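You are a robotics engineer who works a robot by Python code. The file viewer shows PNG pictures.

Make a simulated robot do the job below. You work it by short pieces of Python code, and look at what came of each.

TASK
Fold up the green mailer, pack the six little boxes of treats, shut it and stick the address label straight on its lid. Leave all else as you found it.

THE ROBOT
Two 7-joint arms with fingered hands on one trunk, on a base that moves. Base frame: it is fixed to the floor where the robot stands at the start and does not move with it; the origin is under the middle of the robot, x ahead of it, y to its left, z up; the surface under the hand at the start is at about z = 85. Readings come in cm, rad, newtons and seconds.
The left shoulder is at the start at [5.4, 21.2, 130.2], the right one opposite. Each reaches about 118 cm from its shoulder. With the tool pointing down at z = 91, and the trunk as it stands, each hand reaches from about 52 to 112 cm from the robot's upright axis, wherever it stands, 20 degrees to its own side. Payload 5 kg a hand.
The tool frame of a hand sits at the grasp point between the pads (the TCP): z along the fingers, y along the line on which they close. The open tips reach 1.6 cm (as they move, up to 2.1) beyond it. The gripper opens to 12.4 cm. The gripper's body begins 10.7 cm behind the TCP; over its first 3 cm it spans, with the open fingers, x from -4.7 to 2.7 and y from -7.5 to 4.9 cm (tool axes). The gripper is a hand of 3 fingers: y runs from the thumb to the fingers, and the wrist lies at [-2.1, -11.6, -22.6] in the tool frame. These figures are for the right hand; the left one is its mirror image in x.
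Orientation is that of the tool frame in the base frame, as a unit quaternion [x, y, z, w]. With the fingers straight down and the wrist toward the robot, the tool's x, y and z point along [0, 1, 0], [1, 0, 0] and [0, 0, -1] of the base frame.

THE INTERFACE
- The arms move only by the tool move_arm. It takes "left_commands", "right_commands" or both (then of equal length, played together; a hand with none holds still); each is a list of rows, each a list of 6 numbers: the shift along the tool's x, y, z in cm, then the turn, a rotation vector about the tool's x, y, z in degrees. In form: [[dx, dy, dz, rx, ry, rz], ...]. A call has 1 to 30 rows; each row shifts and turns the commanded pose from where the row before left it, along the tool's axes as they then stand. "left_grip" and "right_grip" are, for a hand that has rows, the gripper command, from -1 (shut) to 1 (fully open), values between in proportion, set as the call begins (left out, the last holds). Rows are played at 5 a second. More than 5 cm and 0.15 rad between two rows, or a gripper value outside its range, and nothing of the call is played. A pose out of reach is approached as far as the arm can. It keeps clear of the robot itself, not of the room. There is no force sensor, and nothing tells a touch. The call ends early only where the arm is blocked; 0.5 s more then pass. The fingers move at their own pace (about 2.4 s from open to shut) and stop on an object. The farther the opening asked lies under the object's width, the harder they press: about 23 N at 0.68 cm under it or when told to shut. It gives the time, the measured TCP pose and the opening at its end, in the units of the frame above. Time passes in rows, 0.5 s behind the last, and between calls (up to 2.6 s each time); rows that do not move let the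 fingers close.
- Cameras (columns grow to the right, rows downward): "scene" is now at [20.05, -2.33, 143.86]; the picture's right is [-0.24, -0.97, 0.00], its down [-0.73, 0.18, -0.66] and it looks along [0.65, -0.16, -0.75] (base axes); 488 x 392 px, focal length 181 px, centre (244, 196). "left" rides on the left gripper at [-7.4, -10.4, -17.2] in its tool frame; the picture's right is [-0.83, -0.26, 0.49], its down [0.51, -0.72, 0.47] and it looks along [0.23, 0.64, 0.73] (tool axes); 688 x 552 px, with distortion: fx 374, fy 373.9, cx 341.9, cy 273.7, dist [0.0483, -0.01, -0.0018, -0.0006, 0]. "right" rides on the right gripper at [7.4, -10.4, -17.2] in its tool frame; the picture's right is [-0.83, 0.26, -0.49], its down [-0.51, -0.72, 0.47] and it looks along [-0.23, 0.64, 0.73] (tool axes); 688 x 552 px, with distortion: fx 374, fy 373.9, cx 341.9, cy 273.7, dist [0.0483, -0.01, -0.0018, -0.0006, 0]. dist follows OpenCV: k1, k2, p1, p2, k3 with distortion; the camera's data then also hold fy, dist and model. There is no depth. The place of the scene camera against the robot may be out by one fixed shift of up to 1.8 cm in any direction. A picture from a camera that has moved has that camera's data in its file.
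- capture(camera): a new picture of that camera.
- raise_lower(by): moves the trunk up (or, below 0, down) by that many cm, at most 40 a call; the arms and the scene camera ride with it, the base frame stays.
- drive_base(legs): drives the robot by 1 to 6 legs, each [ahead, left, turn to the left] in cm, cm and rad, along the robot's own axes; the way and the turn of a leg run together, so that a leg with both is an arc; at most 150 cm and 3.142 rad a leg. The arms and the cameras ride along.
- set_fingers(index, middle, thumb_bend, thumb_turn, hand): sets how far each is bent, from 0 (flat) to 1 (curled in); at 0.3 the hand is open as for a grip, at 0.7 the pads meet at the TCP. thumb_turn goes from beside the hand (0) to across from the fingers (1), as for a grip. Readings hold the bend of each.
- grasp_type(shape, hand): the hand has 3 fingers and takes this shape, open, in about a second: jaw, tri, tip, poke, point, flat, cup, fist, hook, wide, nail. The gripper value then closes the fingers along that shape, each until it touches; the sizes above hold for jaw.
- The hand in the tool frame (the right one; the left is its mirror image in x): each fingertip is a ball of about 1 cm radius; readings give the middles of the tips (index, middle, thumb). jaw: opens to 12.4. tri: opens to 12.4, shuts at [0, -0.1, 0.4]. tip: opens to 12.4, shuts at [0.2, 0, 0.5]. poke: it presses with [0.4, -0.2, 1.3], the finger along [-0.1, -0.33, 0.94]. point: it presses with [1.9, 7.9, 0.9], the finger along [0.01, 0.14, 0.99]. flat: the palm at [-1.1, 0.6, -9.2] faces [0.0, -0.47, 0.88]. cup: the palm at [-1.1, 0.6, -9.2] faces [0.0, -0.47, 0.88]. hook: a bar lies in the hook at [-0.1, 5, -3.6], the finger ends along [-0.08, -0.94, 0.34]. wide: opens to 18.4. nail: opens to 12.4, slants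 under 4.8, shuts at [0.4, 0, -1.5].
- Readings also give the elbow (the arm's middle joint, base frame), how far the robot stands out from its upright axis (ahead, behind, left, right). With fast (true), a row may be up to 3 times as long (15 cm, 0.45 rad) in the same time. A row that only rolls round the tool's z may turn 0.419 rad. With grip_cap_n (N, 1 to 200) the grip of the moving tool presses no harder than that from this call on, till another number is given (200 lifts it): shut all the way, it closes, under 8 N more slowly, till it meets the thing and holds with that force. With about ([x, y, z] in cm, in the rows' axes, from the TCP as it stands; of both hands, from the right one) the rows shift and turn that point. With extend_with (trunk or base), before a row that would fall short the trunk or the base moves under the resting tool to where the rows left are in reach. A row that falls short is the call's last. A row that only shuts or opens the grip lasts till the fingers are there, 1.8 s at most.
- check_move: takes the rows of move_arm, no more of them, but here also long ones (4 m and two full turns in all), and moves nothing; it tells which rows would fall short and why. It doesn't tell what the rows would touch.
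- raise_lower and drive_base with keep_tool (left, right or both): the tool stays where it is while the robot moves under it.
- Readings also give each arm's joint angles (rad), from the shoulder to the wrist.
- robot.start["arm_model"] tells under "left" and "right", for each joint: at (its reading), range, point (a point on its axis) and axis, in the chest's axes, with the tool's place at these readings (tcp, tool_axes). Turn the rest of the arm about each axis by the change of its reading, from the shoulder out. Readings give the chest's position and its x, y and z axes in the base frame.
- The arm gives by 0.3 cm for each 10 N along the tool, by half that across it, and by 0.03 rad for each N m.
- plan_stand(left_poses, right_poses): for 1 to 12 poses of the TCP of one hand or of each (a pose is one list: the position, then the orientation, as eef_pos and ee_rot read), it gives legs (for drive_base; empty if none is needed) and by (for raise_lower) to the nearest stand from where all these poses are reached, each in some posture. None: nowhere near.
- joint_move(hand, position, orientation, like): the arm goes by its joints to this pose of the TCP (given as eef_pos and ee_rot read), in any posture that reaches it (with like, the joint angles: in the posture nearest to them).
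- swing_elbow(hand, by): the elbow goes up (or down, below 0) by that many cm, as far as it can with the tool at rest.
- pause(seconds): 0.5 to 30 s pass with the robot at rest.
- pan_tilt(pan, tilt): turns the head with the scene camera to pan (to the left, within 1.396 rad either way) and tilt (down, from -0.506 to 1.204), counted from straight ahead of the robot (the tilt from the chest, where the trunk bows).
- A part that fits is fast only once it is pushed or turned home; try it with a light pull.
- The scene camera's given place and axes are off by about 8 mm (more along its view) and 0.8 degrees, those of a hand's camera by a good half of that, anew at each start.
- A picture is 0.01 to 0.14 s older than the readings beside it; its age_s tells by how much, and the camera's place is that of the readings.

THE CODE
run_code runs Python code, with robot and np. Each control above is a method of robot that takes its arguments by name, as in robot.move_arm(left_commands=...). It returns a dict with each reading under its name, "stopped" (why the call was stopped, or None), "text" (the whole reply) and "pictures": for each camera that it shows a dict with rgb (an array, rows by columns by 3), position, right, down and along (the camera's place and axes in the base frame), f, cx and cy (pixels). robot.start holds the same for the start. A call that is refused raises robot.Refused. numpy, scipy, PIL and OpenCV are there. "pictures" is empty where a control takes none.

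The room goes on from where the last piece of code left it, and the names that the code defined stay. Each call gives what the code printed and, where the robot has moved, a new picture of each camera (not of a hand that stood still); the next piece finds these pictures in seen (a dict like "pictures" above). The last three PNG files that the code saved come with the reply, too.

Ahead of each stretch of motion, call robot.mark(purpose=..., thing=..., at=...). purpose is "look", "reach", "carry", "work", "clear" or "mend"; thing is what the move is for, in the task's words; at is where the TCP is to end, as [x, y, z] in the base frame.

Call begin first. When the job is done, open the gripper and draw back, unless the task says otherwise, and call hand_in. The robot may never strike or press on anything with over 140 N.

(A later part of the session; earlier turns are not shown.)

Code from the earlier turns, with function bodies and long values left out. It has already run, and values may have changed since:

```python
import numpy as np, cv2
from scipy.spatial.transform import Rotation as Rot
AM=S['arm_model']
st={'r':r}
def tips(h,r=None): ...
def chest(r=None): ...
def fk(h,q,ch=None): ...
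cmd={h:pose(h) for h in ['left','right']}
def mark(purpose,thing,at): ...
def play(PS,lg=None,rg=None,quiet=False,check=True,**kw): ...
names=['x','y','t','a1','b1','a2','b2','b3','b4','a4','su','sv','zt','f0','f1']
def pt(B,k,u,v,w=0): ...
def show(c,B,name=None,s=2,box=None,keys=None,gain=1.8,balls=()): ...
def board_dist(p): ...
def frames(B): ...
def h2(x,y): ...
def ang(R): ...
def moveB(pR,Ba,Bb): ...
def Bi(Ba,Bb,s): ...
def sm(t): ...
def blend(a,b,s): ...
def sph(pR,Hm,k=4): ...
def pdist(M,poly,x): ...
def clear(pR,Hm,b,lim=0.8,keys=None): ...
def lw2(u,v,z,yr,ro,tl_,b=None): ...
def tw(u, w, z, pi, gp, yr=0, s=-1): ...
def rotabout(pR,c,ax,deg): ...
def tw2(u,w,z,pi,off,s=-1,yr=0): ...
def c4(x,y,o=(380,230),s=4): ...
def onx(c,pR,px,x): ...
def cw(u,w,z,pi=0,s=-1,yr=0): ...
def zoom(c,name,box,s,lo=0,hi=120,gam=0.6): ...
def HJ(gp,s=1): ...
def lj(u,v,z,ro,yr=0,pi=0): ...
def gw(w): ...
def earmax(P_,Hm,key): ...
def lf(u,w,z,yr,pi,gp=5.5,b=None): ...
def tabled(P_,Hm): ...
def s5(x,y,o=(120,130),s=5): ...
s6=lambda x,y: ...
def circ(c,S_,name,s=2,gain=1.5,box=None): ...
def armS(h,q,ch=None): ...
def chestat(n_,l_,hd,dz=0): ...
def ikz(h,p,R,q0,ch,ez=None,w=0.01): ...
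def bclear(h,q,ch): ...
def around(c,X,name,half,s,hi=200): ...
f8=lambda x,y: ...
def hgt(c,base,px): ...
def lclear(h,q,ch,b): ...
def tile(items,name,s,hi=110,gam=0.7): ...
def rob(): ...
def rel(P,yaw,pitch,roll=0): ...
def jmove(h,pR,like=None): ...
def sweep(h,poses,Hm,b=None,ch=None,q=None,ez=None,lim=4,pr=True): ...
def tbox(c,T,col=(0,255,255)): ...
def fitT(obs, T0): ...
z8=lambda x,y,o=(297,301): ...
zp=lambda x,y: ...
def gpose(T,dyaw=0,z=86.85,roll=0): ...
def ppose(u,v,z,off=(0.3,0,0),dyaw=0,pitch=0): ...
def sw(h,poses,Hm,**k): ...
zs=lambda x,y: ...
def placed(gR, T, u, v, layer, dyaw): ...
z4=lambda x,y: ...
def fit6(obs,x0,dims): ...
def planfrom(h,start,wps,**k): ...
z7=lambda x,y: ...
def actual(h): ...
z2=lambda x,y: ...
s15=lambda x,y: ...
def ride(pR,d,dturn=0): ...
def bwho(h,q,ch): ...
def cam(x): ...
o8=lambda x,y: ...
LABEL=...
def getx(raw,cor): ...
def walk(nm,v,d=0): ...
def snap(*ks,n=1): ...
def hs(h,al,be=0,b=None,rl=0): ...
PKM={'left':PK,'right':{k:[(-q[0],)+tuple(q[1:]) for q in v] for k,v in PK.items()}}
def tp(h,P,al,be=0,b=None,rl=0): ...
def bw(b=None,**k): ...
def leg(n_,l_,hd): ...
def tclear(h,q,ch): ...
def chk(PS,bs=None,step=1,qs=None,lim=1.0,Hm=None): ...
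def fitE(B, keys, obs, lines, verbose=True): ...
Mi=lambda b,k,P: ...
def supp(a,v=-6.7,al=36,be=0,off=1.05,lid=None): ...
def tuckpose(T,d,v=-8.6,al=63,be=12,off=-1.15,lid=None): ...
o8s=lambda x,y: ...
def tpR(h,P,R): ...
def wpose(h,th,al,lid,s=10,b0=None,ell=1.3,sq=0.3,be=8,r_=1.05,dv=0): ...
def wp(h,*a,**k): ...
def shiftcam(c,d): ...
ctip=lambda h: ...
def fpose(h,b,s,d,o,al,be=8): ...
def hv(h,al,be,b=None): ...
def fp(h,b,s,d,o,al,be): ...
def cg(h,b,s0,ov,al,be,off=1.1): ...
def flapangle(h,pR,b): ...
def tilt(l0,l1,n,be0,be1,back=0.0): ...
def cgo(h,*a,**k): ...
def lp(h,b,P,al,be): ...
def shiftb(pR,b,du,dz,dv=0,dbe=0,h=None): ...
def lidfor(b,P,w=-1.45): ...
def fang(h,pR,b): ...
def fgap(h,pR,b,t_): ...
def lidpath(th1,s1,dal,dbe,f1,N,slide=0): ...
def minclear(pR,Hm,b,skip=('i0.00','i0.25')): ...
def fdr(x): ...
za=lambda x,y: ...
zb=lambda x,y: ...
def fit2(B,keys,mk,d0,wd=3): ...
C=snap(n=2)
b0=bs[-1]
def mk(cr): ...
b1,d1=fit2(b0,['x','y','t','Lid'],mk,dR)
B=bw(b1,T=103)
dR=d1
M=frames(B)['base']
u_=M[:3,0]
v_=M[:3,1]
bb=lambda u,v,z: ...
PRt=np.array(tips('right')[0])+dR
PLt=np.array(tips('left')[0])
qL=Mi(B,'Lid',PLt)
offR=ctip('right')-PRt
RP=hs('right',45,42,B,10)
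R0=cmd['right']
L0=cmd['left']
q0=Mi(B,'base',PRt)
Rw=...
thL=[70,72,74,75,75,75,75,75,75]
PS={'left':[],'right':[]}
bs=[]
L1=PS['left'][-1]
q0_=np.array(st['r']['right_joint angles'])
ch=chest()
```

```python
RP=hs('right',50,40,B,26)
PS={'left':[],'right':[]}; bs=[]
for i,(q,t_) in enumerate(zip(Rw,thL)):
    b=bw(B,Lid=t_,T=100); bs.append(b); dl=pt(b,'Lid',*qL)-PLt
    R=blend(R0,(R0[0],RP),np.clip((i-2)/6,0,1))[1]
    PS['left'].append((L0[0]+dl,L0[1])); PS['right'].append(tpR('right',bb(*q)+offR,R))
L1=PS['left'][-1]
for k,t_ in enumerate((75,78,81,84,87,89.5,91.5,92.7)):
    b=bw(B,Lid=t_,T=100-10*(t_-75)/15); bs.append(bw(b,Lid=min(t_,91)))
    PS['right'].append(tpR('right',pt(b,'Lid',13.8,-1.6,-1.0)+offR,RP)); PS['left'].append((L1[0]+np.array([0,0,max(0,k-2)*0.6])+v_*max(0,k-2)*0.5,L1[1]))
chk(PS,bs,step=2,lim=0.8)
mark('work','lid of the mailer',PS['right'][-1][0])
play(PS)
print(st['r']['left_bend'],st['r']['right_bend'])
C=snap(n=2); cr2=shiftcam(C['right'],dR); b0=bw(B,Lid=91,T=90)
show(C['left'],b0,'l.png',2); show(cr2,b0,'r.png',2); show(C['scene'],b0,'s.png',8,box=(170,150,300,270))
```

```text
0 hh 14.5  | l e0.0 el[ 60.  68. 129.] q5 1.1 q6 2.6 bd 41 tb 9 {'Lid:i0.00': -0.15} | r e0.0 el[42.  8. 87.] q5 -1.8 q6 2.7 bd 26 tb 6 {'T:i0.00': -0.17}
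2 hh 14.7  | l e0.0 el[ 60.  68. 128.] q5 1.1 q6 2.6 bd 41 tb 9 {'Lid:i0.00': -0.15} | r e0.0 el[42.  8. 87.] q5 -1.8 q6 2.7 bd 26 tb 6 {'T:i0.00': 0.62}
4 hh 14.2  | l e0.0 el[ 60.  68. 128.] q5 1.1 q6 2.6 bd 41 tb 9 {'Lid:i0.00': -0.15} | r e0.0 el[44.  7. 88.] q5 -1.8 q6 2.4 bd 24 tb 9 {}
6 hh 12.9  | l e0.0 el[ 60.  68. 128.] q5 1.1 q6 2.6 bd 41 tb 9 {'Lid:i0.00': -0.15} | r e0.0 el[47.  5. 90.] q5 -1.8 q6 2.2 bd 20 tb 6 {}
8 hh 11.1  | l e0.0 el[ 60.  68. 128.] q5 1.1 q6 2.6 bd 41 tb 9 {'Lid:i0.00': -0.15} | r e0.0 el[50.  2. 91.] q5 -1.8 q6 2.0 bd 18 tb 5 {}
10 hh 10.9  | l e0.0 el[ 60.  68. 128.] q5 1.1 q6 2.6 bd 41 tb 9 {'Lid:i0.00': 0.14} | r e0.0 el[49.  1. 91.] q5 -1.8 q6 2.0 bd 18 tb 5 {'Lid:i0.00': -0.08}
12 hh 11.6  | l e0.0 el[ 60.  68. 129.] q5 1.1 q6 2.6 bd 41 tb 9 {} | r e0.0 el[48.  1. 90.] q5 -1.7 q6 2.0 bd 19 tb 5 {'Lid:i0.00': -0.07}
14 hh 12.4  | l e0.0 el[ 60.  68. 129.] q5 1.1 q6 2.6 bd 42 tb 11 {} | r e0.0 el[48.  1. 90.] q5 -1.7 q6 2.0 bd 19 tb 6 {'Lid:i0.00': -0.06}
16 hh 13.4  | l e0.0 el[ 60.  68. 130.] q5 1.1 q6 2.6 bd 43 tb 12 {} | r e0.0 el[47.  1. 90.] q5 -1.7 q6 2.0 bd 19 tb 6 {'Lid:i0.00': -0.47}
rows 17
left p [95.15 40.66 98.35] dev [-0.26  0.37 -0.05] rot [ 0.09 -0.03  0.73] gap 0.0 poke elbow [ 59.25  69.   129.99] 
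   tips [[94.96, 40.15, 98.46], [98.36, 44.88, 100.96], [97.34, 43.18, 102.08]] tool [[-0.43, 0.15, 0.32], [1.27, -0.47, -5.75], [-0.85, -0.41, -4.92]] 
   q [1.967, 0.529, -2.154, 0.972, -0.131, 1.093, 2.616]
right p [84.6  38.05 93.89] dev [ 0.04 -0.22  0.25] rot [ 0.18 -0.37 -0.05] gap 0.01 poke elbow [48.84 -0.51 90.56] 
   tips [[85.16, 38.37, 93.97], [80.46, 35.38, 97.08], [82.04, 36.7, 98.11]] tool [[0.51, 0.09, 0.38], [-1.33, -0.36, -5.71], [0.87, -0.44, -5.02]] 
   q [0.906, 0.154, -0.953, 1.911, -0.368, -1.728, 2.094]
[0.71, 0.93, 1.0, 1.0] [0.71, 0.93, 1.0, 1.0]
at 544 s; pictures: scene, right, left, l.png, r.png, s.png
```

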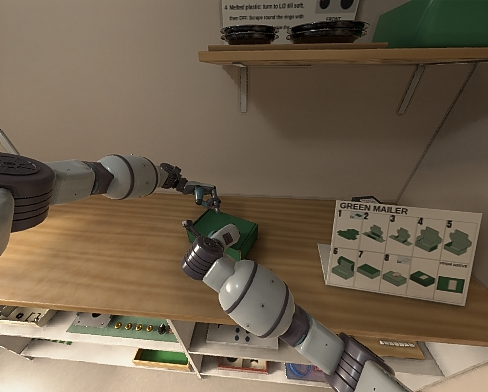

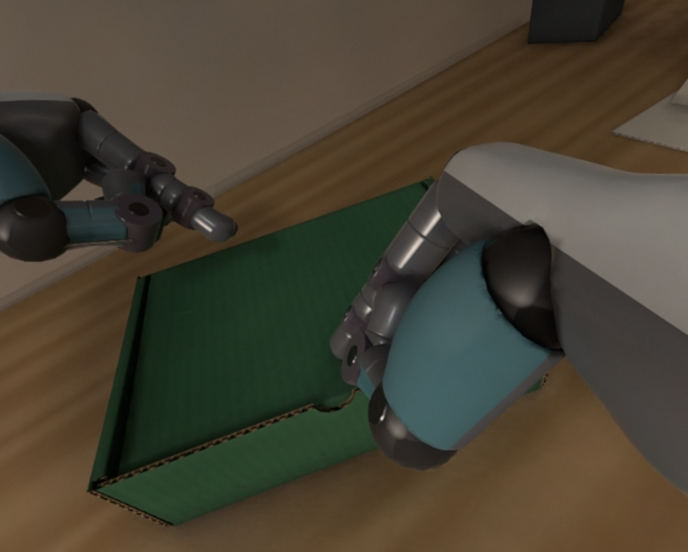

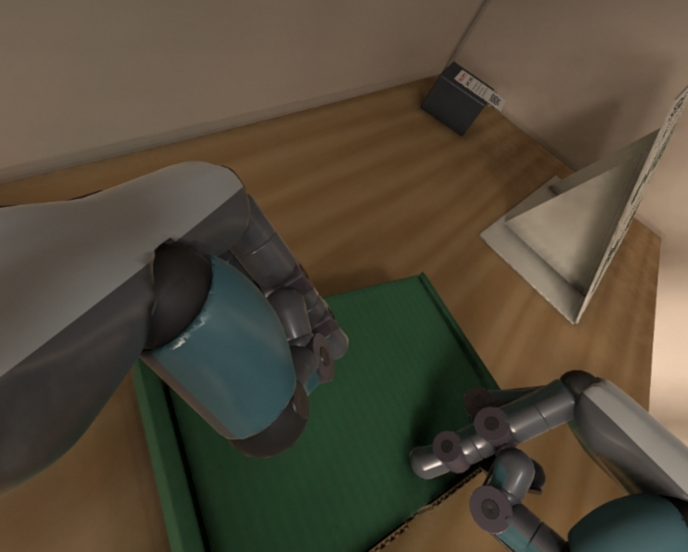

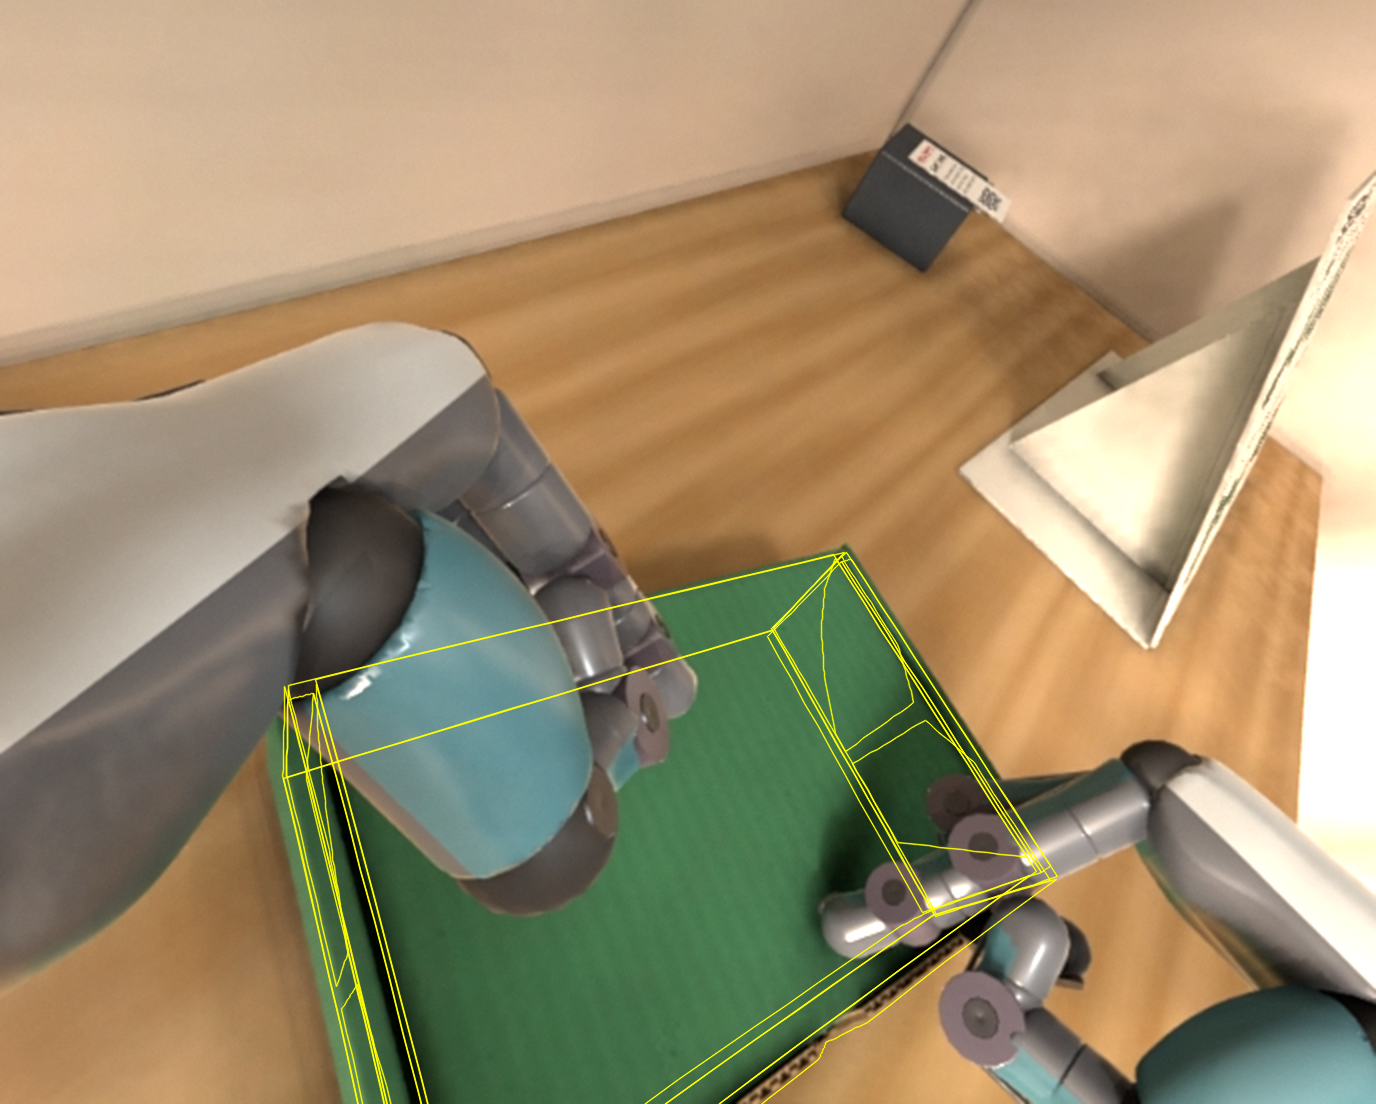

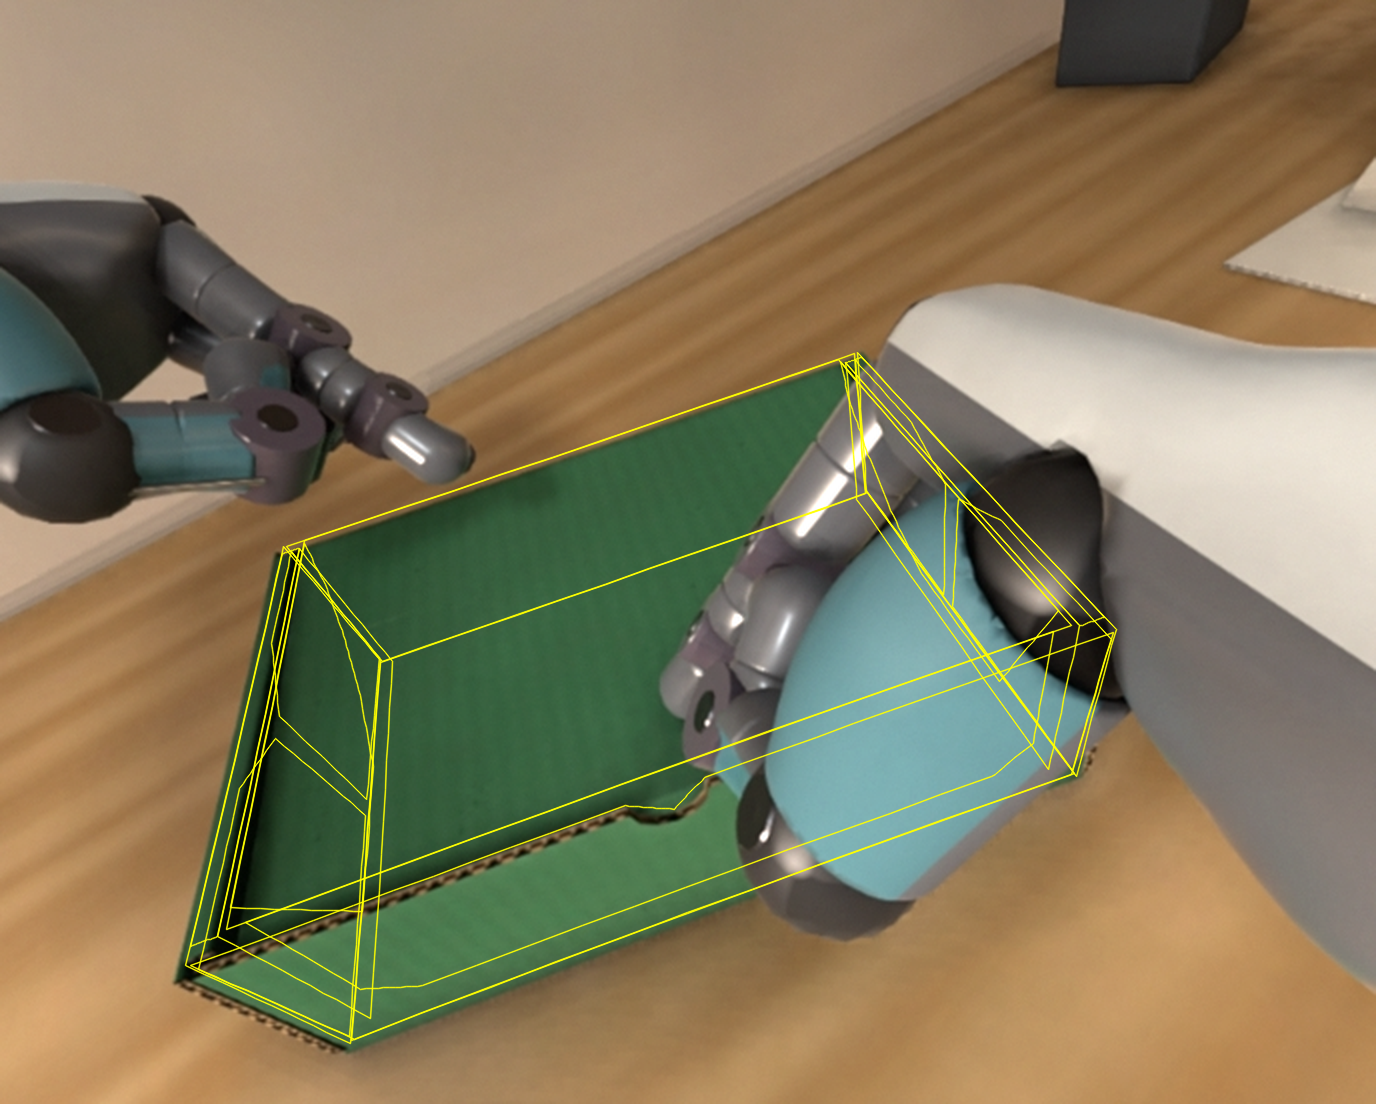

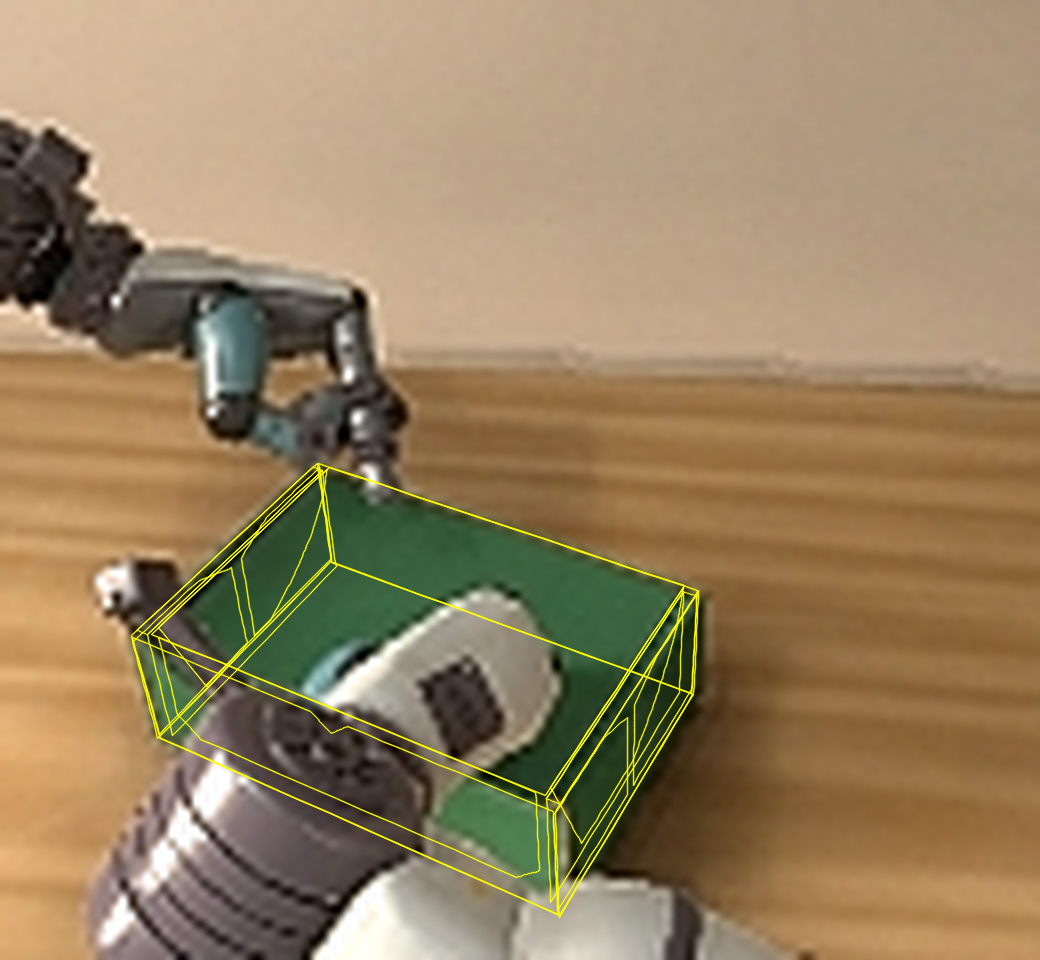

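```python
Cc=C
p,R=cmd['right']
PR=[(p+np.array([0,0,z])-u_*d-v_*d,R) for z,d in ((0.4,0),(1.0,0),(1.9,0.1),(3.0,0.5),(4.2,1.2),(5.2,2.2))]
mark('clear','lid of the mailer',PR[-1][0])
play({'right':PR})
C=snap(n=2); cr2=shiftcam(C['right'],dR); b0=bw(B,Lid=91,T=90)
zoom(C['left'],'l.png',(100,240,688,552),2,0,140,0.6); zoom(C['right'],'r.png',(60,150,600,552),2,0,110,0.6); zoom(C['scene'],'s.png',(170,150,300,270),8,0,200,0.7)
```

```text
rows 6
right p [81.68 36.91 99.02] dev [-0.01 -0.17  0.18] rot [ 0.11 -0.24 -0.07] gap 0.01 poke elbow [49.87 -0.6  91.39] 
   tips [[82.24, 37.22, 99.1], [77.55, 34.23, 102.22], [79.11, 35.56, 103.16]] tool [[0.51, 0.09, 0.38], [-1.33, -0.36, -5.71], [0.8, -0.46, -4.97]] 
   q [0.929, 0.157, -0.942, 2.037, -0.356, -1.855, 2.04]
at 546 s; pictures: scene, right, l.png, r.png, s.png
```

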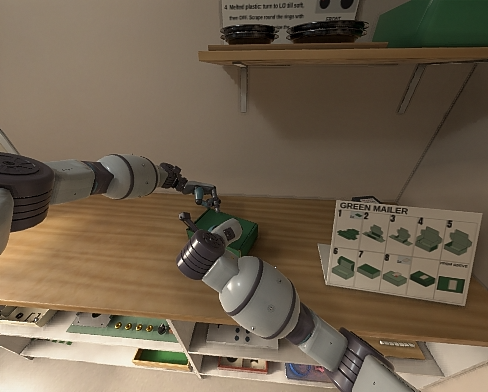

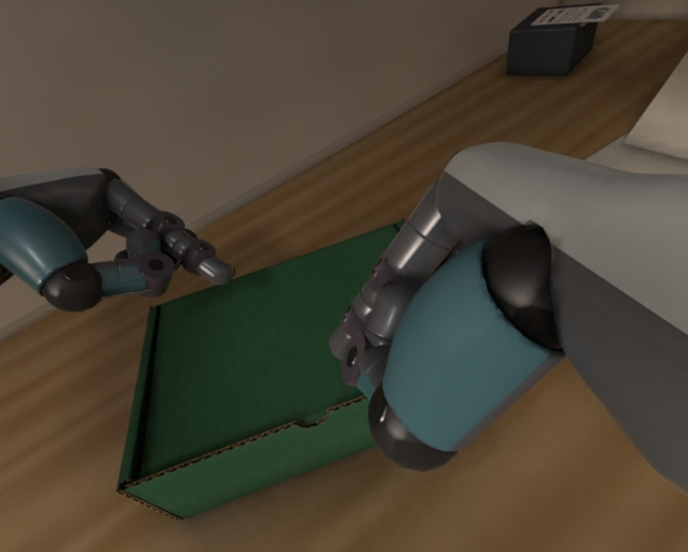

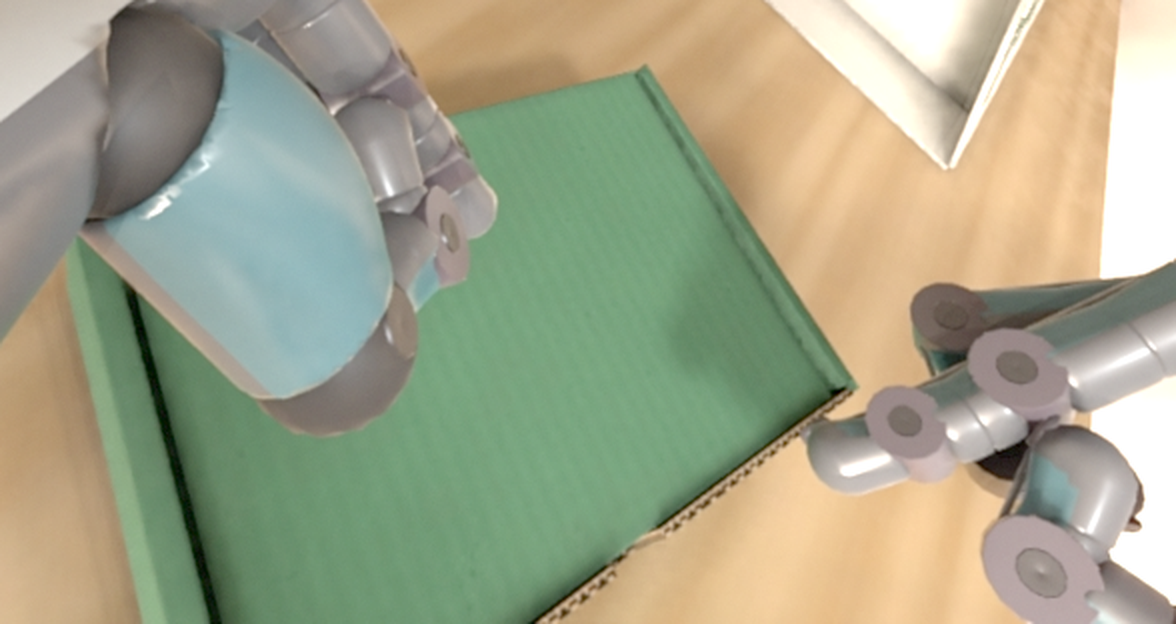

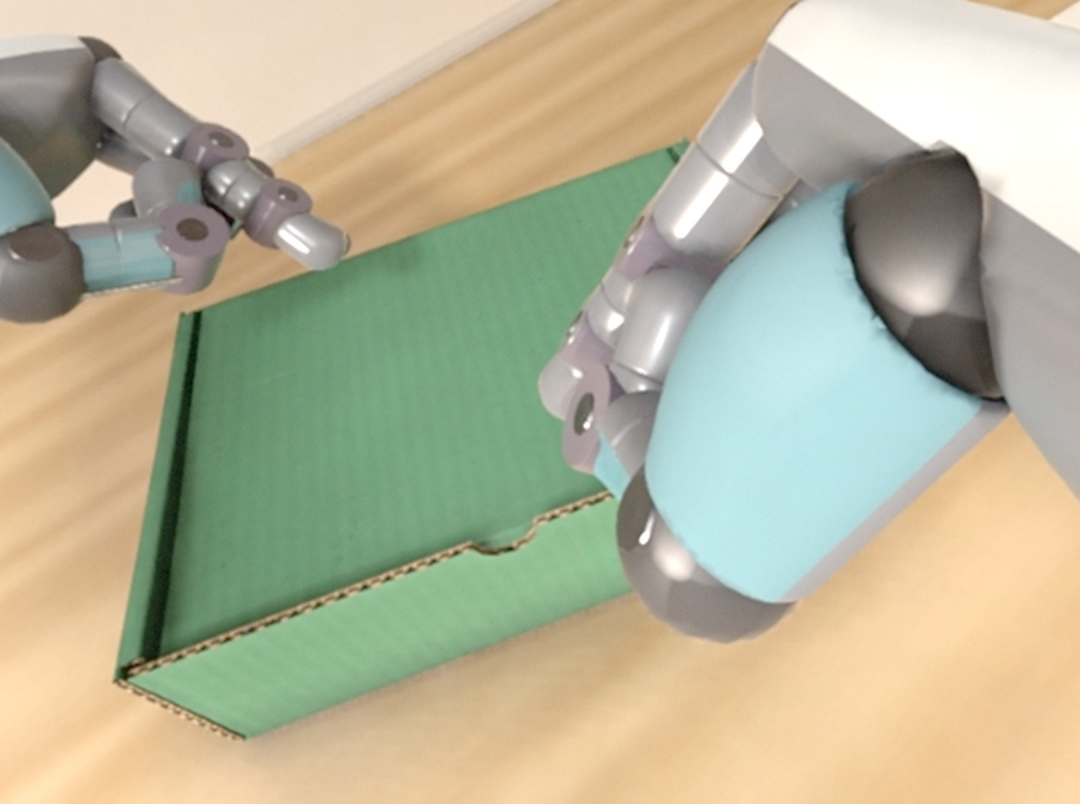

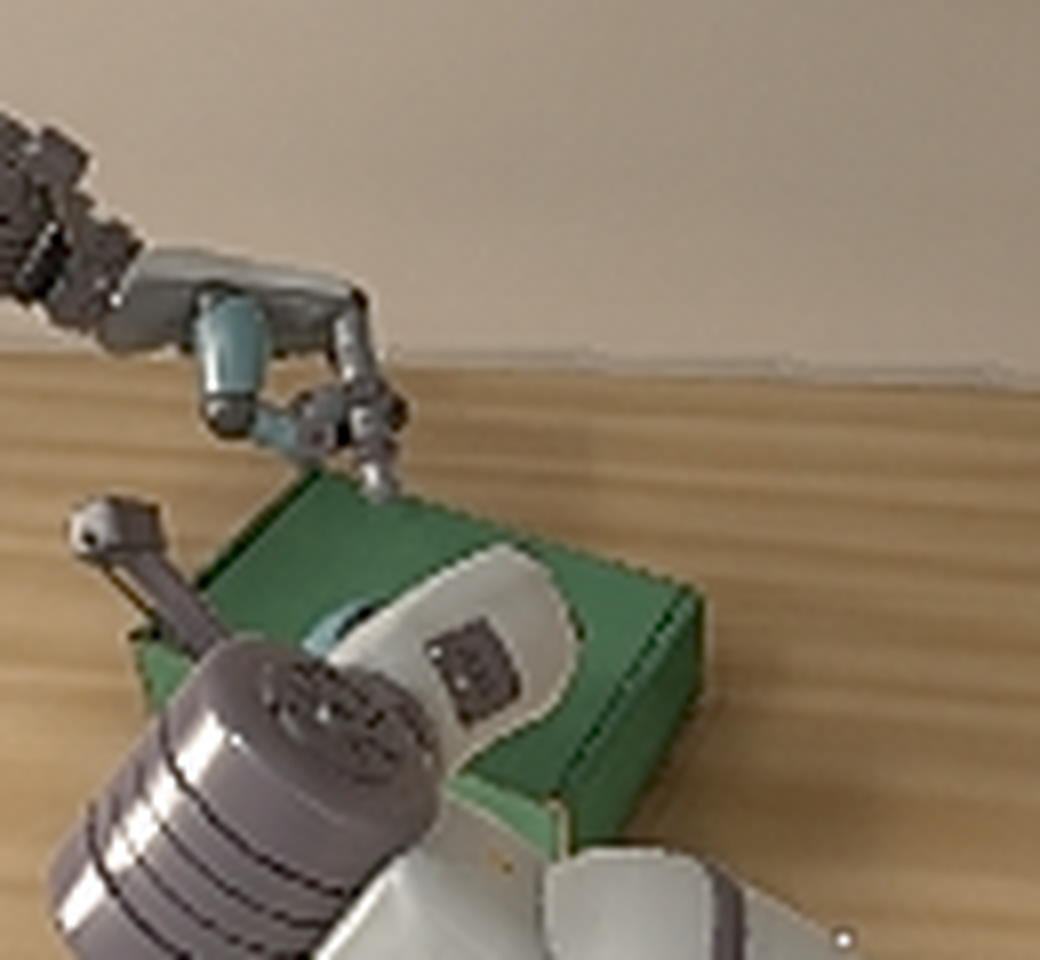

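```python
la=(LABEL['BL']-LABEL['FL']+LABEL['BR']-LABEL['FR']); la[2]=0; la/=np.linalg.norm(la); lb=np.array([la[1],-la[0],0])
def Rpin(gam):
    z=Rot.from_euler('z',gam,degrees=True).apply(lb); y=np.array([0,0,-1.]); return np.c_[np.cross(y,z),y,z]
def pin(gam=8,dx=1.1,dz=1.6):
    R=Rpin(gam); return LABEL['FL']+la*dx+lb*dz-R@[0,0,0.45],R
rng=np.random.default_rng(0); rg=np.array(AM['left']['range'])
for stand in ((27.2,4.5,-19.6),(28,8,-10),(28,12,-15),(28,0,0)):
    ch=chestat(*stand); sols=[]
    for k in range(25):
        q,e=ikz('left',*pin(),rng.uniform(rg[:,0],rg[:,1]),ch,w=0.001)
        if e<0.1: sols.append((fk('left',q,ch)[2][3].round(0),q.round(2),round(bclear('left',q,ch),1),round(tclear('left',q,ch),1)))
    print(stand)
    for s_ in sorted(sols,key=lambda s:(s[1][5]>0,s[0][2]))[::2]: print('  ',*s_)
```

```text
(27.2, 4.5, -19.6)
   [56. -0. 92.] [ 0.83 -0.35  0.12  1.5   0.35 -1.36  2.23] -7.3 -1.5
   [ 87.  21. 132.] [ 2.02  0.36 -2.31  1.5  -0.17 -0.14 -1.13] -2.0 -1.5
   [70. 21. 94.] [ 0.98  0.24 -0.61  1.5  -2.33  0.99 -0.33] -2.9 -1.5
   [75. 26. 99.] [ 1.11  0.38 -0.87  1.5  -2.23  0.84 -0.16] -1.3 -1.5
   [ 81.  29. 108.] [ 1.38  0.5  -1.3   1.5  -2.13  0.6   0.1 ] -0.4 -1.5
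   [ 85.  28. 118.] [ 1.66  0.52 -1.73  1.5  -2.13  0.37  0.4 ] -0.8 -1.5
   [ 87.  17. 136.] [ 2.11  0.26 -2.49  1.5   2.38  0.2   2.76] -2.0 -1.5
(28, 8, -10)
   [65. 16. 93.] [ 0.97 -0.11 -0.52  1.33  0.66 -1.08  2.61] -5.1 -1.5
   [60.  9. 93.] [ 0.89 -0.3  -0.25  1.33  0.47 -1.2   2.41] -6.6 -1.5
   [ 74.  26. 101.] [ 1.22  0.15 -1.03  1.33  0.94 -0.8   2.95] -1.8 -1.5
   [66. 18. 94.] [ 1.   -0.06 -0.6   1.33 -2.43  1.04 -0.47] -4.5 -1.5
   [71. 23. 97.] [ 1.11  0.07 -0.84  1.33 -2.3   0.91 -0.31] -2.9 -1.5
   [ 83.  28. 118.] [ 1.67  0.23 -1.75  1.33 -1.98  0.36  0.25] -1.3 -1.5
   [ 84.  20. 131.] [ 2.01  0.07 -2.31  1.33  2.81  0.07  2.25] -3.0 -1.5
   [ 84.  20. 132.] [ 2.01  0.06 -2.33  1.33  2.66  0.07  2.42] -3.1 -1.5
(28, 12, -15)
   [60.  9. 93.] [ 0.9  -0.33 -0.15  1.31  0.4  -1.19  2.39] -6.7 -1.5
   [59.  8. 94.] [ 0.89 -0.35 -0.13  1.31  0.38 -1.2   2.37] -6.9 -1.5
   [59.  8. 94.] [ 0.89 -0.35 -0.13  1.31  0.38 -1.2   2.37] -6.9 -1.5
   [73. 24. 97.] [ 1.12  0.1  -0.82  1.31  0.8  -0.89  2.89] -2.2 -1.5
   [ 83.  29. 112.] [ 1.53  0.27 -1.52  1.31  1.05 -0.5  -2.95] -0.5 -1.5
   [71. 23. 96.] [ 1.09  0.07 -0.76  1.31 -2.37  0.92 -0.29] -2.6 -1.5
   [ 83.  29. 113.] [ 1.56  0.27 -1.57  1.31 -2.08  0.47  0.22] -0.6 -1.5
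   [ 84.  29. 115.] [ 1.6   0.27 -1.62  1.31 -2.07  0.44  0.26] -0.7 -1.5
   [ 85.  20. 132.] [ 2.02  0.08 -2.35  1.31  2.81  0.1   2.31] -2.7 -1.5
(28, 0, 0)
   [62. 12. 93.] [ 0.95 -0.14 -0.58  1.34  0.73 -1.13  2.52] -6.1 -1.5
   [ 75.  26. 107.] [ 1.4   0.17 -1.35  1.34  1.18 -0.64  2.95] -2.3 -1.5
   [63. 14. 93.] [ 0.98 -0.1  -0.64  1.34 -2.36  1.1  -0.58] -5.8 -1.5
   [ 71.  24. 101.] [ 1.25  0.12 -1.11  1.34 -2.08  0.8  -0.3 ] -3.1 -1.5
   [ 72.  24. 103.] [ 1.28  0.14 -1.17  1.34 -2.05  0.76 -0.27] -2.8 -1.5
   [ 76.  27. 110.] [ 1.49  0.19 -1.49  1.34 -1.89  0.55 -0.13] -2.2 -1.5
   [ 78.  26. 115.] [ 1.61  0.18 -1.67  1.34 -1.81  0.43 -0.05] -2.2 -1.5
   [ 81.  24. 123.] [ 1.82  0.13 -1.99  1.34 -1.64  0.2   0.06] -3.2 -1.5
at 546 s; pictures: none, as the robot has not moved
```

```python
def bcl2(h,q,ch):
    return min((round(board_dist(x)-r_-0.3,1),j) for j,(x,r_) in enumerate(armS(h,q,ch)))
qs0=np.array([1.38,0.5,-1.3,1.5,-2.13,0.6,0.1])
for stand in ((27.2,4.5,-19.6),(29,4,-30),(29,10,-25),(30,0,-35)):
  for dz in (0,):
    ch=chestat(*stand,dz)
    for gam in (5,0,-5):
        o=''
        for ez in (100,108,116,124):
            q,e=ikz('left',*pin(gam),qs0,ch,ez,w=0.002); o+=' | e%.1f el%s q5 %.1f %s'%(e,fk('left',q,ch)[2][3].round(0),q[5],bcl2('left',q,ch))
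        print(stand,dz,gam,o)
```

```text
(27.2, 4.5, -19.6) 0 5  | e0.0 el[ 76.  27. 100.] q5 0.8 (np.float64(-0.4), 4) | e0.0 el[ 81.  29. 108.] q5 0.6 (np.float64(0.4), 3) | e0.0 el[ 85.  29. 116.] q5 0.4 (np.float64(0.1), 3) | e0.0 el[ 87.  26. 124.] q5 0.2 (np.float64(-0.7), 4)
(27.2, 4.5, -19.6) 0 0  | e0.0 el[ 76.  26. 100.] q5 0.8 (np.float64(0.6), 4) | e0.0 el[ 81.  29. 108.] q5 0.6 (np.float64(1.5), 4) | e0.0 el[ 85.  29. 116.] q5 0.4 (np.float64(1.3), 4) | e0.0 el[ 87.  26. 124.] q5 0.2 (np.float64(0.5), 4)
(27.2, 4.5, -19.6) 0 -5  | e0.0 el[ 76.  25. 100.] q5 0.9 (np.float64(1.6), 4) | e0.0 el[ 81.  28. 108.] q5 0.7 (np.float64(2.4), 4) | e0.0 el[ 85.  28. 116.] q5 0.4 (np.float64(2.2), 4) | e0.0 el[ 87.  26. 124.] q5 0.2 (np.float64(1.6), 4)
(29, 4, -30) 0 5  | e0.0 el[ 80.  29. 100.] q5 0.8 (np.float64(1.1), 3) | e0.0 el[ 85.  30. 108.] q5 0.6 (np.float64(1.4), 3) | e0.0 el[ 89.  30. 116.] q5 0.4 (np.float64(1.2), 3) | e0.0 el[ 91.  27. 124.] q5 0.3 (np.float64(0.6), 3)
(29, 4, -30) 0 0  | e0.0 el[ 80.  28. 100.] q5 0.8 (np.float64(2.1), 4) | e0.0 el[ 85.  30. 108.] q5 0.6 (np.float64(2.7), 3) | e0.0 el[ 89.  30. 116.] q5 0.4 (np.float64(2.5), 3) | e0.0 el[ 91.  27. 124.] q5 0.2 (np.float64(2.0), 3)
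(29, 4, -30) 0 -5  | e0.0 el[ 80.  28. 100.] q5 0.9 (np.float64(3.2), 4) | e0.0 el[ 85.  30. 108.] q5 0.6 (np.float64(3.8), 4) | e0.0 el[ 89.  30. 116.] q5 0.4 (np.float64(3.6), 4) | e0.0 el[ 91.  27. 124.] q5 0.2 (np.float64(3.2), 4)
(29, 10, -25) 0 5  | e0.0 el[ 80.  28. 100.] q5 0.8 (np.float64(0.9), 4) | e0.0 el[ 85.  30. 108.] q5 0.6 (np.float64(1.3), 3) | e0.0 el[ 88.  30. 116.] q5 0.4 (np.float64(1.1), 3) | e0.0 el[ 90.  27. 124.] q5 0.2 (np.float64(0.4), 3)
(29, 10, -25) 0 0  | e0.0 el[ 80.  28. 100.] q5 0.8 (np.float64(2.0), 4) | e0.0 el[ 85.  30. 108.] q5 0.6 (np.float64(2.7), 3) | e0.0 el[ 88.  30. 116.] q5 0.4 (np.float64(2.4), 3) | e0.0 el[ 90.  27. 124.] q5 0.2 (np.float64(1.8), 3)
(29, 10, -25) 0 -5  | e0.0 el[ 80.  28. 100.] q5 0.9 (np.float64(3.0), 4) | e0.0 el[ 85.  30. 108.] q5 0.6 (np.float64(3.8), 4) | e0.0 el[ 88.  30. 116.] q5 0.4 (np.float64(3.5), 4) | e0.0 el[ 90.  27. 124.] q5 0.2 (np.float64(2.9), 4)
(30, 0, -35) 0 5  | e0.0 el[ 81.  29. 100.] q5 0.8 (np.float64(1.2), 4) | e0.0 el[ 86.  31. 108.] q5 0.6 (np.float64(1.5), 3) | e0.0 el[ 90.  30. 116.] q5 0.4 (np.float64(1.3), 3) | e0.0 el[ 92.  27. 124.] q5 0.3 (np.float64(0.9), 3)
(30, 0, -35) 0 0  | e0.0 el[ 81.  29. 100.] q5 0.8 (np.float64(2.3), 4) | e0.0 el[ 86.  31. 108.] q5 0.6 (np.float64(2.8), 3) | e0.0 el[ 89.  30. 116.] q5 0.4 (np.float64(2.6), 3) | e0.0 el[ 92.  28. 124.] q5 0.2 (np.float64(2.3), 3)
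(30, 0, -35) 0 -5  | e0.0 el[ 81.  28. 100.] q5 0.8 (np.float64(3.4), 4) | e0.0 el[ 86.  30. 108.] q5 0.6 (np.float64(4.0), 4) | e0.0 el[ 89.  30. 116.] q5 0.4 (np.float64(3.8), 4) | e0.0 el[ 92.  28. 124.] q5 0.2 (np.float64(3.6), 4)
at 546 s; pictures: none, as the robot has not moved
```

```python
print(robot.start['stands out'])
def Rpin(gam=-5,rl=10):
    z=Rot.from_euler('z',gam,degrees=True).apply(lb); y=np.array([0,0,-1.]); R=np.c_[np.cross(y,z),y,z]
    return R@Rot.from_euler('z',-rl,degrees=True).as_matrix()
print(Rpin().round(2))
def pin(gam=-5,rl=10,dx=1.1,dz=1.6):
    R=Rpin(gam,rl); return LABEL['FL']+la*dx+lb*dz-R@[0,0,0.45],R
STD=(27.5,5,-21)
chS=chestat(*STD)
for rl in (0,10,15):
  for gam in (0,-5):
    o=''
    for ez in (100,108,116,124):
        q,e=ikz('left',*pin(gam,rl),qs0,chS,ez,w=0.002); o+=' | e%.1f el%s q5 %.1f %.1f'%(e,fk('left',q,chS)[2][3].round(0),q[5],bcl2('left',q,chS)[0])
    print(rl,gam,o)
def chestrob(n_,l_,hd):
    A,h0=rob(); c=chest(); Rz=Rot.from_euler('z',hd-h0,degrees=True).as_matrix(); return np.array([n_,l_,0])+Rz@(c[0]-A),Rz@c[1]
print(chestrob(*STD)[0],chS[0])
qR0=np.array(st['r']['right_joint angles'])
for P,y_,p_ in (((46,-20,99),40,50),((46,-20,102),40,50),((44,-14,102),40,40),((46,-16,102),30,30),((44,-10,104),50,40)):
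    pr=rel(P,y_,p_); q,e=ikz('right',*pr,qR0,chest(),w=0.003); c2=chestrob(*STD)
    print(P,y_,p_,'e%.1f'%e,q.round(2),'at stand',fk('right',q,c2)[0].round(0),fk('right',q,c2)[2][3].round(0),'bd %.1f tb %.1f'%(bclear('right',q,c2),tclear('right',q,c2)))
```

```text
[76.2, 26.0, 52.4, 62.6]
[[-0.98 -0.17  0.11]
 [-0.11 -0.02 -0.99]
 [ 0.17 -0.98  0.  ]]
0 0  | e0.0 el[ 77.  27. 100.] q5 0.8 0.9 | e0.0 el[ 82.  29. 108.] q5 0.6 1.7 | e0.0 el[ 85.  29. 116.] q5 0.4 1.5 | e0.0 el[ 87.  26. 124.] q5 0.2 0.8
0 -5  | e0.0 el[ 77.  26. 100.] q5 0.9 1.9 | e0.0 el[ 82.  29. 108.] q5 0.7 2.7 | e0.0 el[ 85.  29. 116.] q5 0.4 2.5 | e0.0 el[ 87.  26. 124.] q5 0.2 1.9
10 0  | e0.0 el[ 77.  26. 100.] q5 0.9 1.8 | e0.0 el[ 82.  29. 108.] q5 0.7 2.6 | e0.0 el[ 85.  29. 116.] q5 0.4 2.4 | e0.0 el[ 87.  26. 124.] q5 0.3 1.9
10 -5  | e0.0 el[ 77.  25. 100.] q5 1.0 2.7 | e0.0 el[ 82.  28. 108.] q5 0.7 3.5 | e0.0 el[ 85.  28. 116.] q5 0.5 3.4 | e0.0 el[ 87.  26. 124.] q5 0.3 3.0
15 0  | e0.0 el[ 77.  25. 100.] q5 0.9 2.2 | e0.0 el[ 82.  28. 108.] q5 0.7 3.1 | e0.0 el[ 85.  28. 116.] q5 0.5 2.9 | e0.0 el[ 87.  26. 124.] q5 0.3 2.5
15 -5  | e0.0 el[ 77.  24. 100.] q5 1.0 3.1 | e0.0 el[ 82.  28. 108.] q5 0.8 4.0 | e0.0 el[ 86.  28. 116.] q5 0.6 3.8 | e0.0 el[ 88.  25. 124.] q5 0.4 3.5
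[ 30.78   3.48 131.09] [ 30.68   3.87 131.09]
Traceback (most recent call last):
  File "code343", line 21, in <module>
    pr=rel(P,y_,p_); q,e=ikz('right',*pr,qR0,chest(),w=0.003); c2=chestrob(*STD)
  File "code203", line 5, in rel
    o,hd=rob(); return (o+Rot.from_euler('z',hd,degrees=True).apply(np.array(P,float)),ori(yaw+hd,pitch,roll))
                                                                                       ~~~^^^^^^^^^^^^^^^^^^^
  File "code8", line 9, in ori
    return Rot.from_euler('z',yaw,degrees=True).as_matrix()@Rot.from_euler('x',roll,degrees=True).as_matrix()@Rot.from_euler('y',-pitch,degrees=True).as_matrix()@R0
           ~~~~~~~~~~~~~~~~~~~~~~~~~~~~~~~~~~~~~~~~~~~~~~~~~~~~~~~~~~~~~~~~~~~~~~~~~~~~~~~~~~~~~~~~~~~~~~~~~~~~~~~~~~~~~~~~~~~~~~~~~~~~~~~~~~~~~~~~~~~~~~~~~~~~~~^~~
ValueError: setting an array element with a sequence. The requested array has an inhomogeneous shape after 2 dimensions. The detected shape was (2, 3) + inhomogeneous part.
at 546 s; pictures: none, as the robot has not moved
```

```python
R0=np.array([[0,1,0],[1,0,0],[0,0,-1.]])
import types,dis
used={}
for k,f_ in list(globals().items()):
    if isinstance(f_,types.FunctionType) and k in ('go','plan','planfrom','play','pose','actual','tips','report','ori','ang','at','mark','rob','ikz','fk','chest','chestat','armS','bclear','tclear','board_dist','snap','corr','camT','overlay','blines','proj','ray','bp','tri','to_rows','frames','pt','Mi','clear','sph','pdist','save','shiftcam','setf','s5','Tm'):
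        def names(c): 
            s={i.argval for i in dis.get_instructions(c) if i.opname=='LOAD_GLOBAL'}
            for x in c.co_consts:
                if isinstance(x,types.CodeType): s|=names(x)
            return s
        for n_ in names(f_.__code__):
            if n_ in globals() and not callable(globals()[n_]) and not isinstance(globals()[n_],types.ModuleType): used.setdefault(n_,[]).append(k)
print({k:v[:3] for k,v in used.items()})
for P,y_,p_ in (((46,-20,99),40,50),((46,-20,102),40,50),((44,-14,102),40,40),((46,-16,102),30,30),((44,-10,104),50,40)):
    pr=rel(P,y_,p_); q,e=ikz('right',*pr,qR0,chest(),w=0.003); c2=chestrob(*STD)
    print(P,y_,p_,'e%.1f'%e,q.round(2),'at stand',fk('right',q,c2)[0].round(0),fk('right',q,c2)[2][3].round(0),'bd %.1f tb %.1f'%(bclear('right',q,c2),tclear('right',q,c2)))
```

```text
{'RT': ['camT', 'pose', 'chest'], 'R0': ['ori', 'ang'], 'st': ['pose', 'tips', 'chest'], 'AM': ['fk', 'ikz'], 'cmd': ['plan', 'report', 'play'], 'robot': ['play', 'mark', 'snap'], 'HV': ['frames'], 'HU': ['frames'], 'POLY': ['blines', 'clear'], 'XCAL': ['snap'], 'BD': ['board_dist'], 'FA': ['armS'], 'CH0': ['chestat'], 'HD0': ['chestat'], 'RB0': ['chestat'], 'th': ['rob']}
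(46, -20, 99) 40 50 e0.0 [ 0.7   1.57 -1.18  2.45 -1.55 -0.56  2.51] at stand [ 63. -30.  99.] [ 10. -62. 128.] bd 13.4 tb 12.2
(46, -20, 102) 40 50 e0.9 [ 0.57  1.61 -1.    2.46 -1.6  -0.55  2.61] at stand [ 64. -31. 102.] [ 10. -62. 130.] bd 14.6 tb 14.6
(44, -14, 102) 40 40 e4.7 [ 0.35  1.47 -0.66  2.46 -1.42 -0.25  2.47] at stand [ 65. -26. 100.] [ 10. -62. 123.] bd 12.0 tb 13.6
(46, -16, 102) 30 30 e6.4 [ 0.13  1.32 -0.22  2.46  0.62 -0.3   0.62] at stand [ 67. -29. 100.] [  9. -60. 117.] bd 8.1 tb 15.1
(44, -10, 104) 50 40 e4.1 [ 0.98  1.42 -1.17  2.46 -1.47 -0.09  2.59] at stand [ 67. -22. 103.] [ 15. -63. 123.] bd 12.1 tb 16.3
at 546 s; pictures: none, as the robot has not moved
```

```python
c2=chestrob(*STD)
def wclear(h,q,ch): return min(x[1]+58.5-r_ for x,r_ in armS(h,q,ch))
A_,h_=rob()
for q in ([0.2,0.3,-0.5,2.2,-0.36,-1.5,2.04],[0.0,0.3,-0.4,2.2,-0.36,-1.5,2.04],[0.2,0.4,-0.6,2.3,-0.36,-1.7,2.04],[0.3,0.35,-0.7,2.3,-0.36,-1.7,2.04],[0.1,0.4,-0.6,2.1,-0.36,-1.3,2.04],[0.0,0.4,-0.5,2.0,-0.36,-1.0,2.04],[0.4,0.4,-0.6,2.3,-0.36,-1.8,2.04]):
    p,R,J=fk('right',np.array(q),c2); pn=fk('right',np.array(q))[0]
    print(q,'tcp',p.round(0),'wr',J[5].round(0),'el',J[3].round(0),'now',pn.round(0),ang(R),'bd %.1f tb %.1f wall %.1f'%(bclear('right',np.array(q),c2),tclear('right',np.array(q),c2),wclear('right',np.array(q),c2)))
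```

```text
[0.2, 0.3, -0.5, 2.2, -0.36, -1.5, 2.04] tcp [ 73. -24.  76.] wr [ 58. -17.  95.] el [ 16. -27.  84.] now [69. 16. 76.] [-101.3  -18.1   34.4] bd 1.6 tb -4.0 wall 24.6
[0.0, 0.3, -0.4, 2.2, -0.36, -1.5, 2.04] tcp [ 62. -26.  68.] wr [ 52. -19.  90.] el [  8. -24.  86.] now [60. 10. 68.] [-106.5  -17.9   24.5] bd 7.7 tb -2.6 wall 23.1
[0.2, 0.4, -0.6, 2.3, -0.36, -1.7, 2.04] tcp [ 67. -23.  77.] wr [ 55. -16.  98.] el [ 15. -31.  86.] now [63. 14. 77.] [-97.  -12.8  27.1] bd 5.9 tb -3.0 wall 21.1
[0.3, 0.35, -0.7, 2.3, -0.36, -1.7, 2.04] tcp [ 71. -18.  80.] wr [ 57. -12. 100.] el [ 20. -30.  85.] now [64. 21. 80.] [-93.3 -15.4  31.6] bd 1.0 tb -2.6 wall 22.0
[0.1, 0.4, -0.6, 2.1, -0.36, -1.3, 2.04] tcp [ 67. -20.  66.] wr [ 53. -15.  86.] el [ 11. -29.  86.] now [61. 17. 66.] [-89.1 -16.3  30.1] bd 6.1 tb -4.0 wall 22.7
[0.0, 0.4, -0.5, 2.0, -0.36, -1.0, 2.04] tcp [ 66. -22.  61.] wr [ 49. -19.  80.] el [  7. -28.  87.] now [61. 15. 61.] [-87.9 -18.9  35.2] bd 9.7 tb -4.0 wall 23.9
[0.4, 0.4, -0.6, 2.3, -0.36, -1.8, 2.04] tcp [ 74. -28.  85.] wr [ 60. -18. 104.] el [ 23. -34.  86.] now [71. 13. 85.] [-98.1  -8.4  33.7] bd -2.2 tb -0.5 wall 17.9
at 546 s; pictures: none, as the robot has not moved
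```

```python
from scipy.optimize import minimize
qLp,e=ikz('left',*pin(),qs0,c2,110,w=0.002); AL=armS('left',qLp,c2); rgR=np.array(AM['right']['range'])
def mets(q):
    A=armS('right',q,c2); p,R,J=fk('right',q,c2)
    return np.array([bclear('right',q,c2)-11,tclear('right',q,c2)-7,wclear('right',q,c2)-12,min(np.linalg.norm(x-y)-r1-r2 for x,r1 in A for y,r2 in AL)-12,
      np.linalg.norm(J[3][:2]-STD[:2])-30, min(np.linalg.norm(x[:2]-STD[:2])-r_ for x,r_ in A[:5]+A[-7:])-22, p[2]-97])
best=[]
for q_ in ([0.2,0.3,-0.5,2.4,-0.36,-0.8,2.04],[0.5,0.5,-0.9,2.4,-0.8,-1.5,2.04],qR0):
    s_=minimize(lambda q:np.sum((q-qR0)**2*[3,3,2,2,1,1,.5]),q_,constraints={'type':'ineq','fun':mets},bounds=[(a+.12,b-.12) for a,b in rgR],method='SLSQP',options={'maxiter':80})
    q=s_.x; p,R,J=fk('right',q,c2); print(s_.success,round(s_.fun,2),q.round(2),'tcp',p.round(0),'wr',J[5].round(0),'el',J[3].round(0),mets(q).round(1),'now',fk('right',q)[0].round(0),R[:,2].round(2)); best.append((s_.fun,q))
print(qR0)
```

```text
True 0.2 [ 1.15  0.13 -0.85  2.15 -0.45 -1.77  2.  ] tcp [ 97. -14. 124.] wr [ 74.  -6. 129.] el [ 57. -33.  98.] [ 0.   0.   7.3  1.5 17.8 15.2 26.5] now [ 86.  36. 124.] [ 0.92  0.12 -0.38]
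True 0.2 [ 1.15  0.13 -0.85  2.15 -0.45 -1.77  2.  ] tcp [ 97. -14. 124.] wr [ 74.  -6. 129.] el [ 57. -33.  98.] [ 0.   0.   7.3  1.5 17.8 15.2 26.6] now [ 86.  36. 124.] [ 0.92  0.12 -0.38]
True 19.56 [ 0.52  0.07  2.11  2.39 -0.63 -1.62  2.2 ] tcp [-22. -44.  97.] wr [ -2. -41. 112.] el [ 28. -25.  83.] [25.7 17.8 -0.  25.3  0.  14.6 -0. ] now [ -8. -43.  97.] [-0.72 -0.53 -0.44]
[ 0.93  0.16 -0.94  2.04 -0.36 -1.85  2.04]
at 546 s; pictures: none, as the robot has not moved
```

```python
def mets(q):
    A=armS('right',q,c2); p,R,J=fk('right',q,c2)
    return np.array([bclear('right',q,c2)-9,tclear('right',q,c2)-6,wclear('right',q,c2)-8,min(np.linalg.norm(x-y)-r1-r2 for x,r1 in A for y,r2 in AL)-10,
      np.linalg.norm(J[3][:2]-STD[:2])-30, min(np.linalg.norm(x[:2]-STD[:2])-r_ for x,r_ in A[:5]+A[-7:])-20, p[2]-96, 72-p[0], p[0]-45])
for q_ in ([0.2,0.3,-0.5,2.4,-0.36,-0.8,2.04],[0.9,0.3,-1.3,2.4,-0.4,-1.5,2.04],[0.9,0.6,-1.2,2.4,-1.2,-1.5,2.04],[0.5,0.3,-1.0,2.4,-0.8,-0.5,2.04]):
    s_=minimize(lambda q:np.sum((q-qR0)**2*[3,3,2,2,1,1,.5]),q_,constraints={'type':'ineq','fun':mets},bounds=[(a+.12,b-.12) for a,b in rgR],method='SLSQP',options={'maxiter':80})
    q=s_.x; p,R,J=fk('right',q,c2); print(s_.success,round(s_.fun,2),q.round(2),'tcp',p.round(0),'wr',J[5].round(0),'el',J[3].round(0),mets(q).round(1),'now',fk('right',q)[0].round(0),R[:,2].round(2))
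```

```text
False 0.74 [ 0.73  0.12 -1.11  2.33  0.23 -1.73  2.29] tcp [72. 16. 96.] wr [ 59.   4. 114.] el [ 41. -26.  86.] [ 0.   0.1 18.2 -0.   3.9  0.   0.1 -0.  27. ] now [50. 52. 96.] [ 0.23  0.82 -0.52]
True 0.74 [ 0.73  0.12 -1.11  2.33  0.23 -1.73  2.29] tcp [72. 16. 96.] wr [ 59.   4. 114.] el [ 41. -26.  86.] [-0.   0.1 18.3  0.   3.9  0.   0.1  0.  27. ] now [50. 52. 96.] [ 0.23  0.82 -0.52]
True 1.57 [ 0.53  0.44 -1.03  2.39 -1.11 -1.89  2.05] tcp [ 72. -23.  99.] wr [ 54.  -6. 104.] el [ 27. -37.  87.] [-0.   5.8  7.5 14.5 11.7  0.   3.   0.  27. ] now [67. 17. 99.] [ 0.81 -0.31 -0.49]
True 0.74 [ 0.73  0.12 -1.11  2.33  0.23 -1.73  2.29] tcp [72. 16. 96.] wr [ 59.   4. 114.] el [ 41. -26.  86.] [-0.   0.1 18.3  0.   3.9  0.   0.1  0.  27. ] now [50. 52. 96.] [ 0.23  0.82 -0.52]
at 546 s; pictures: none, as the robot has not moved
```

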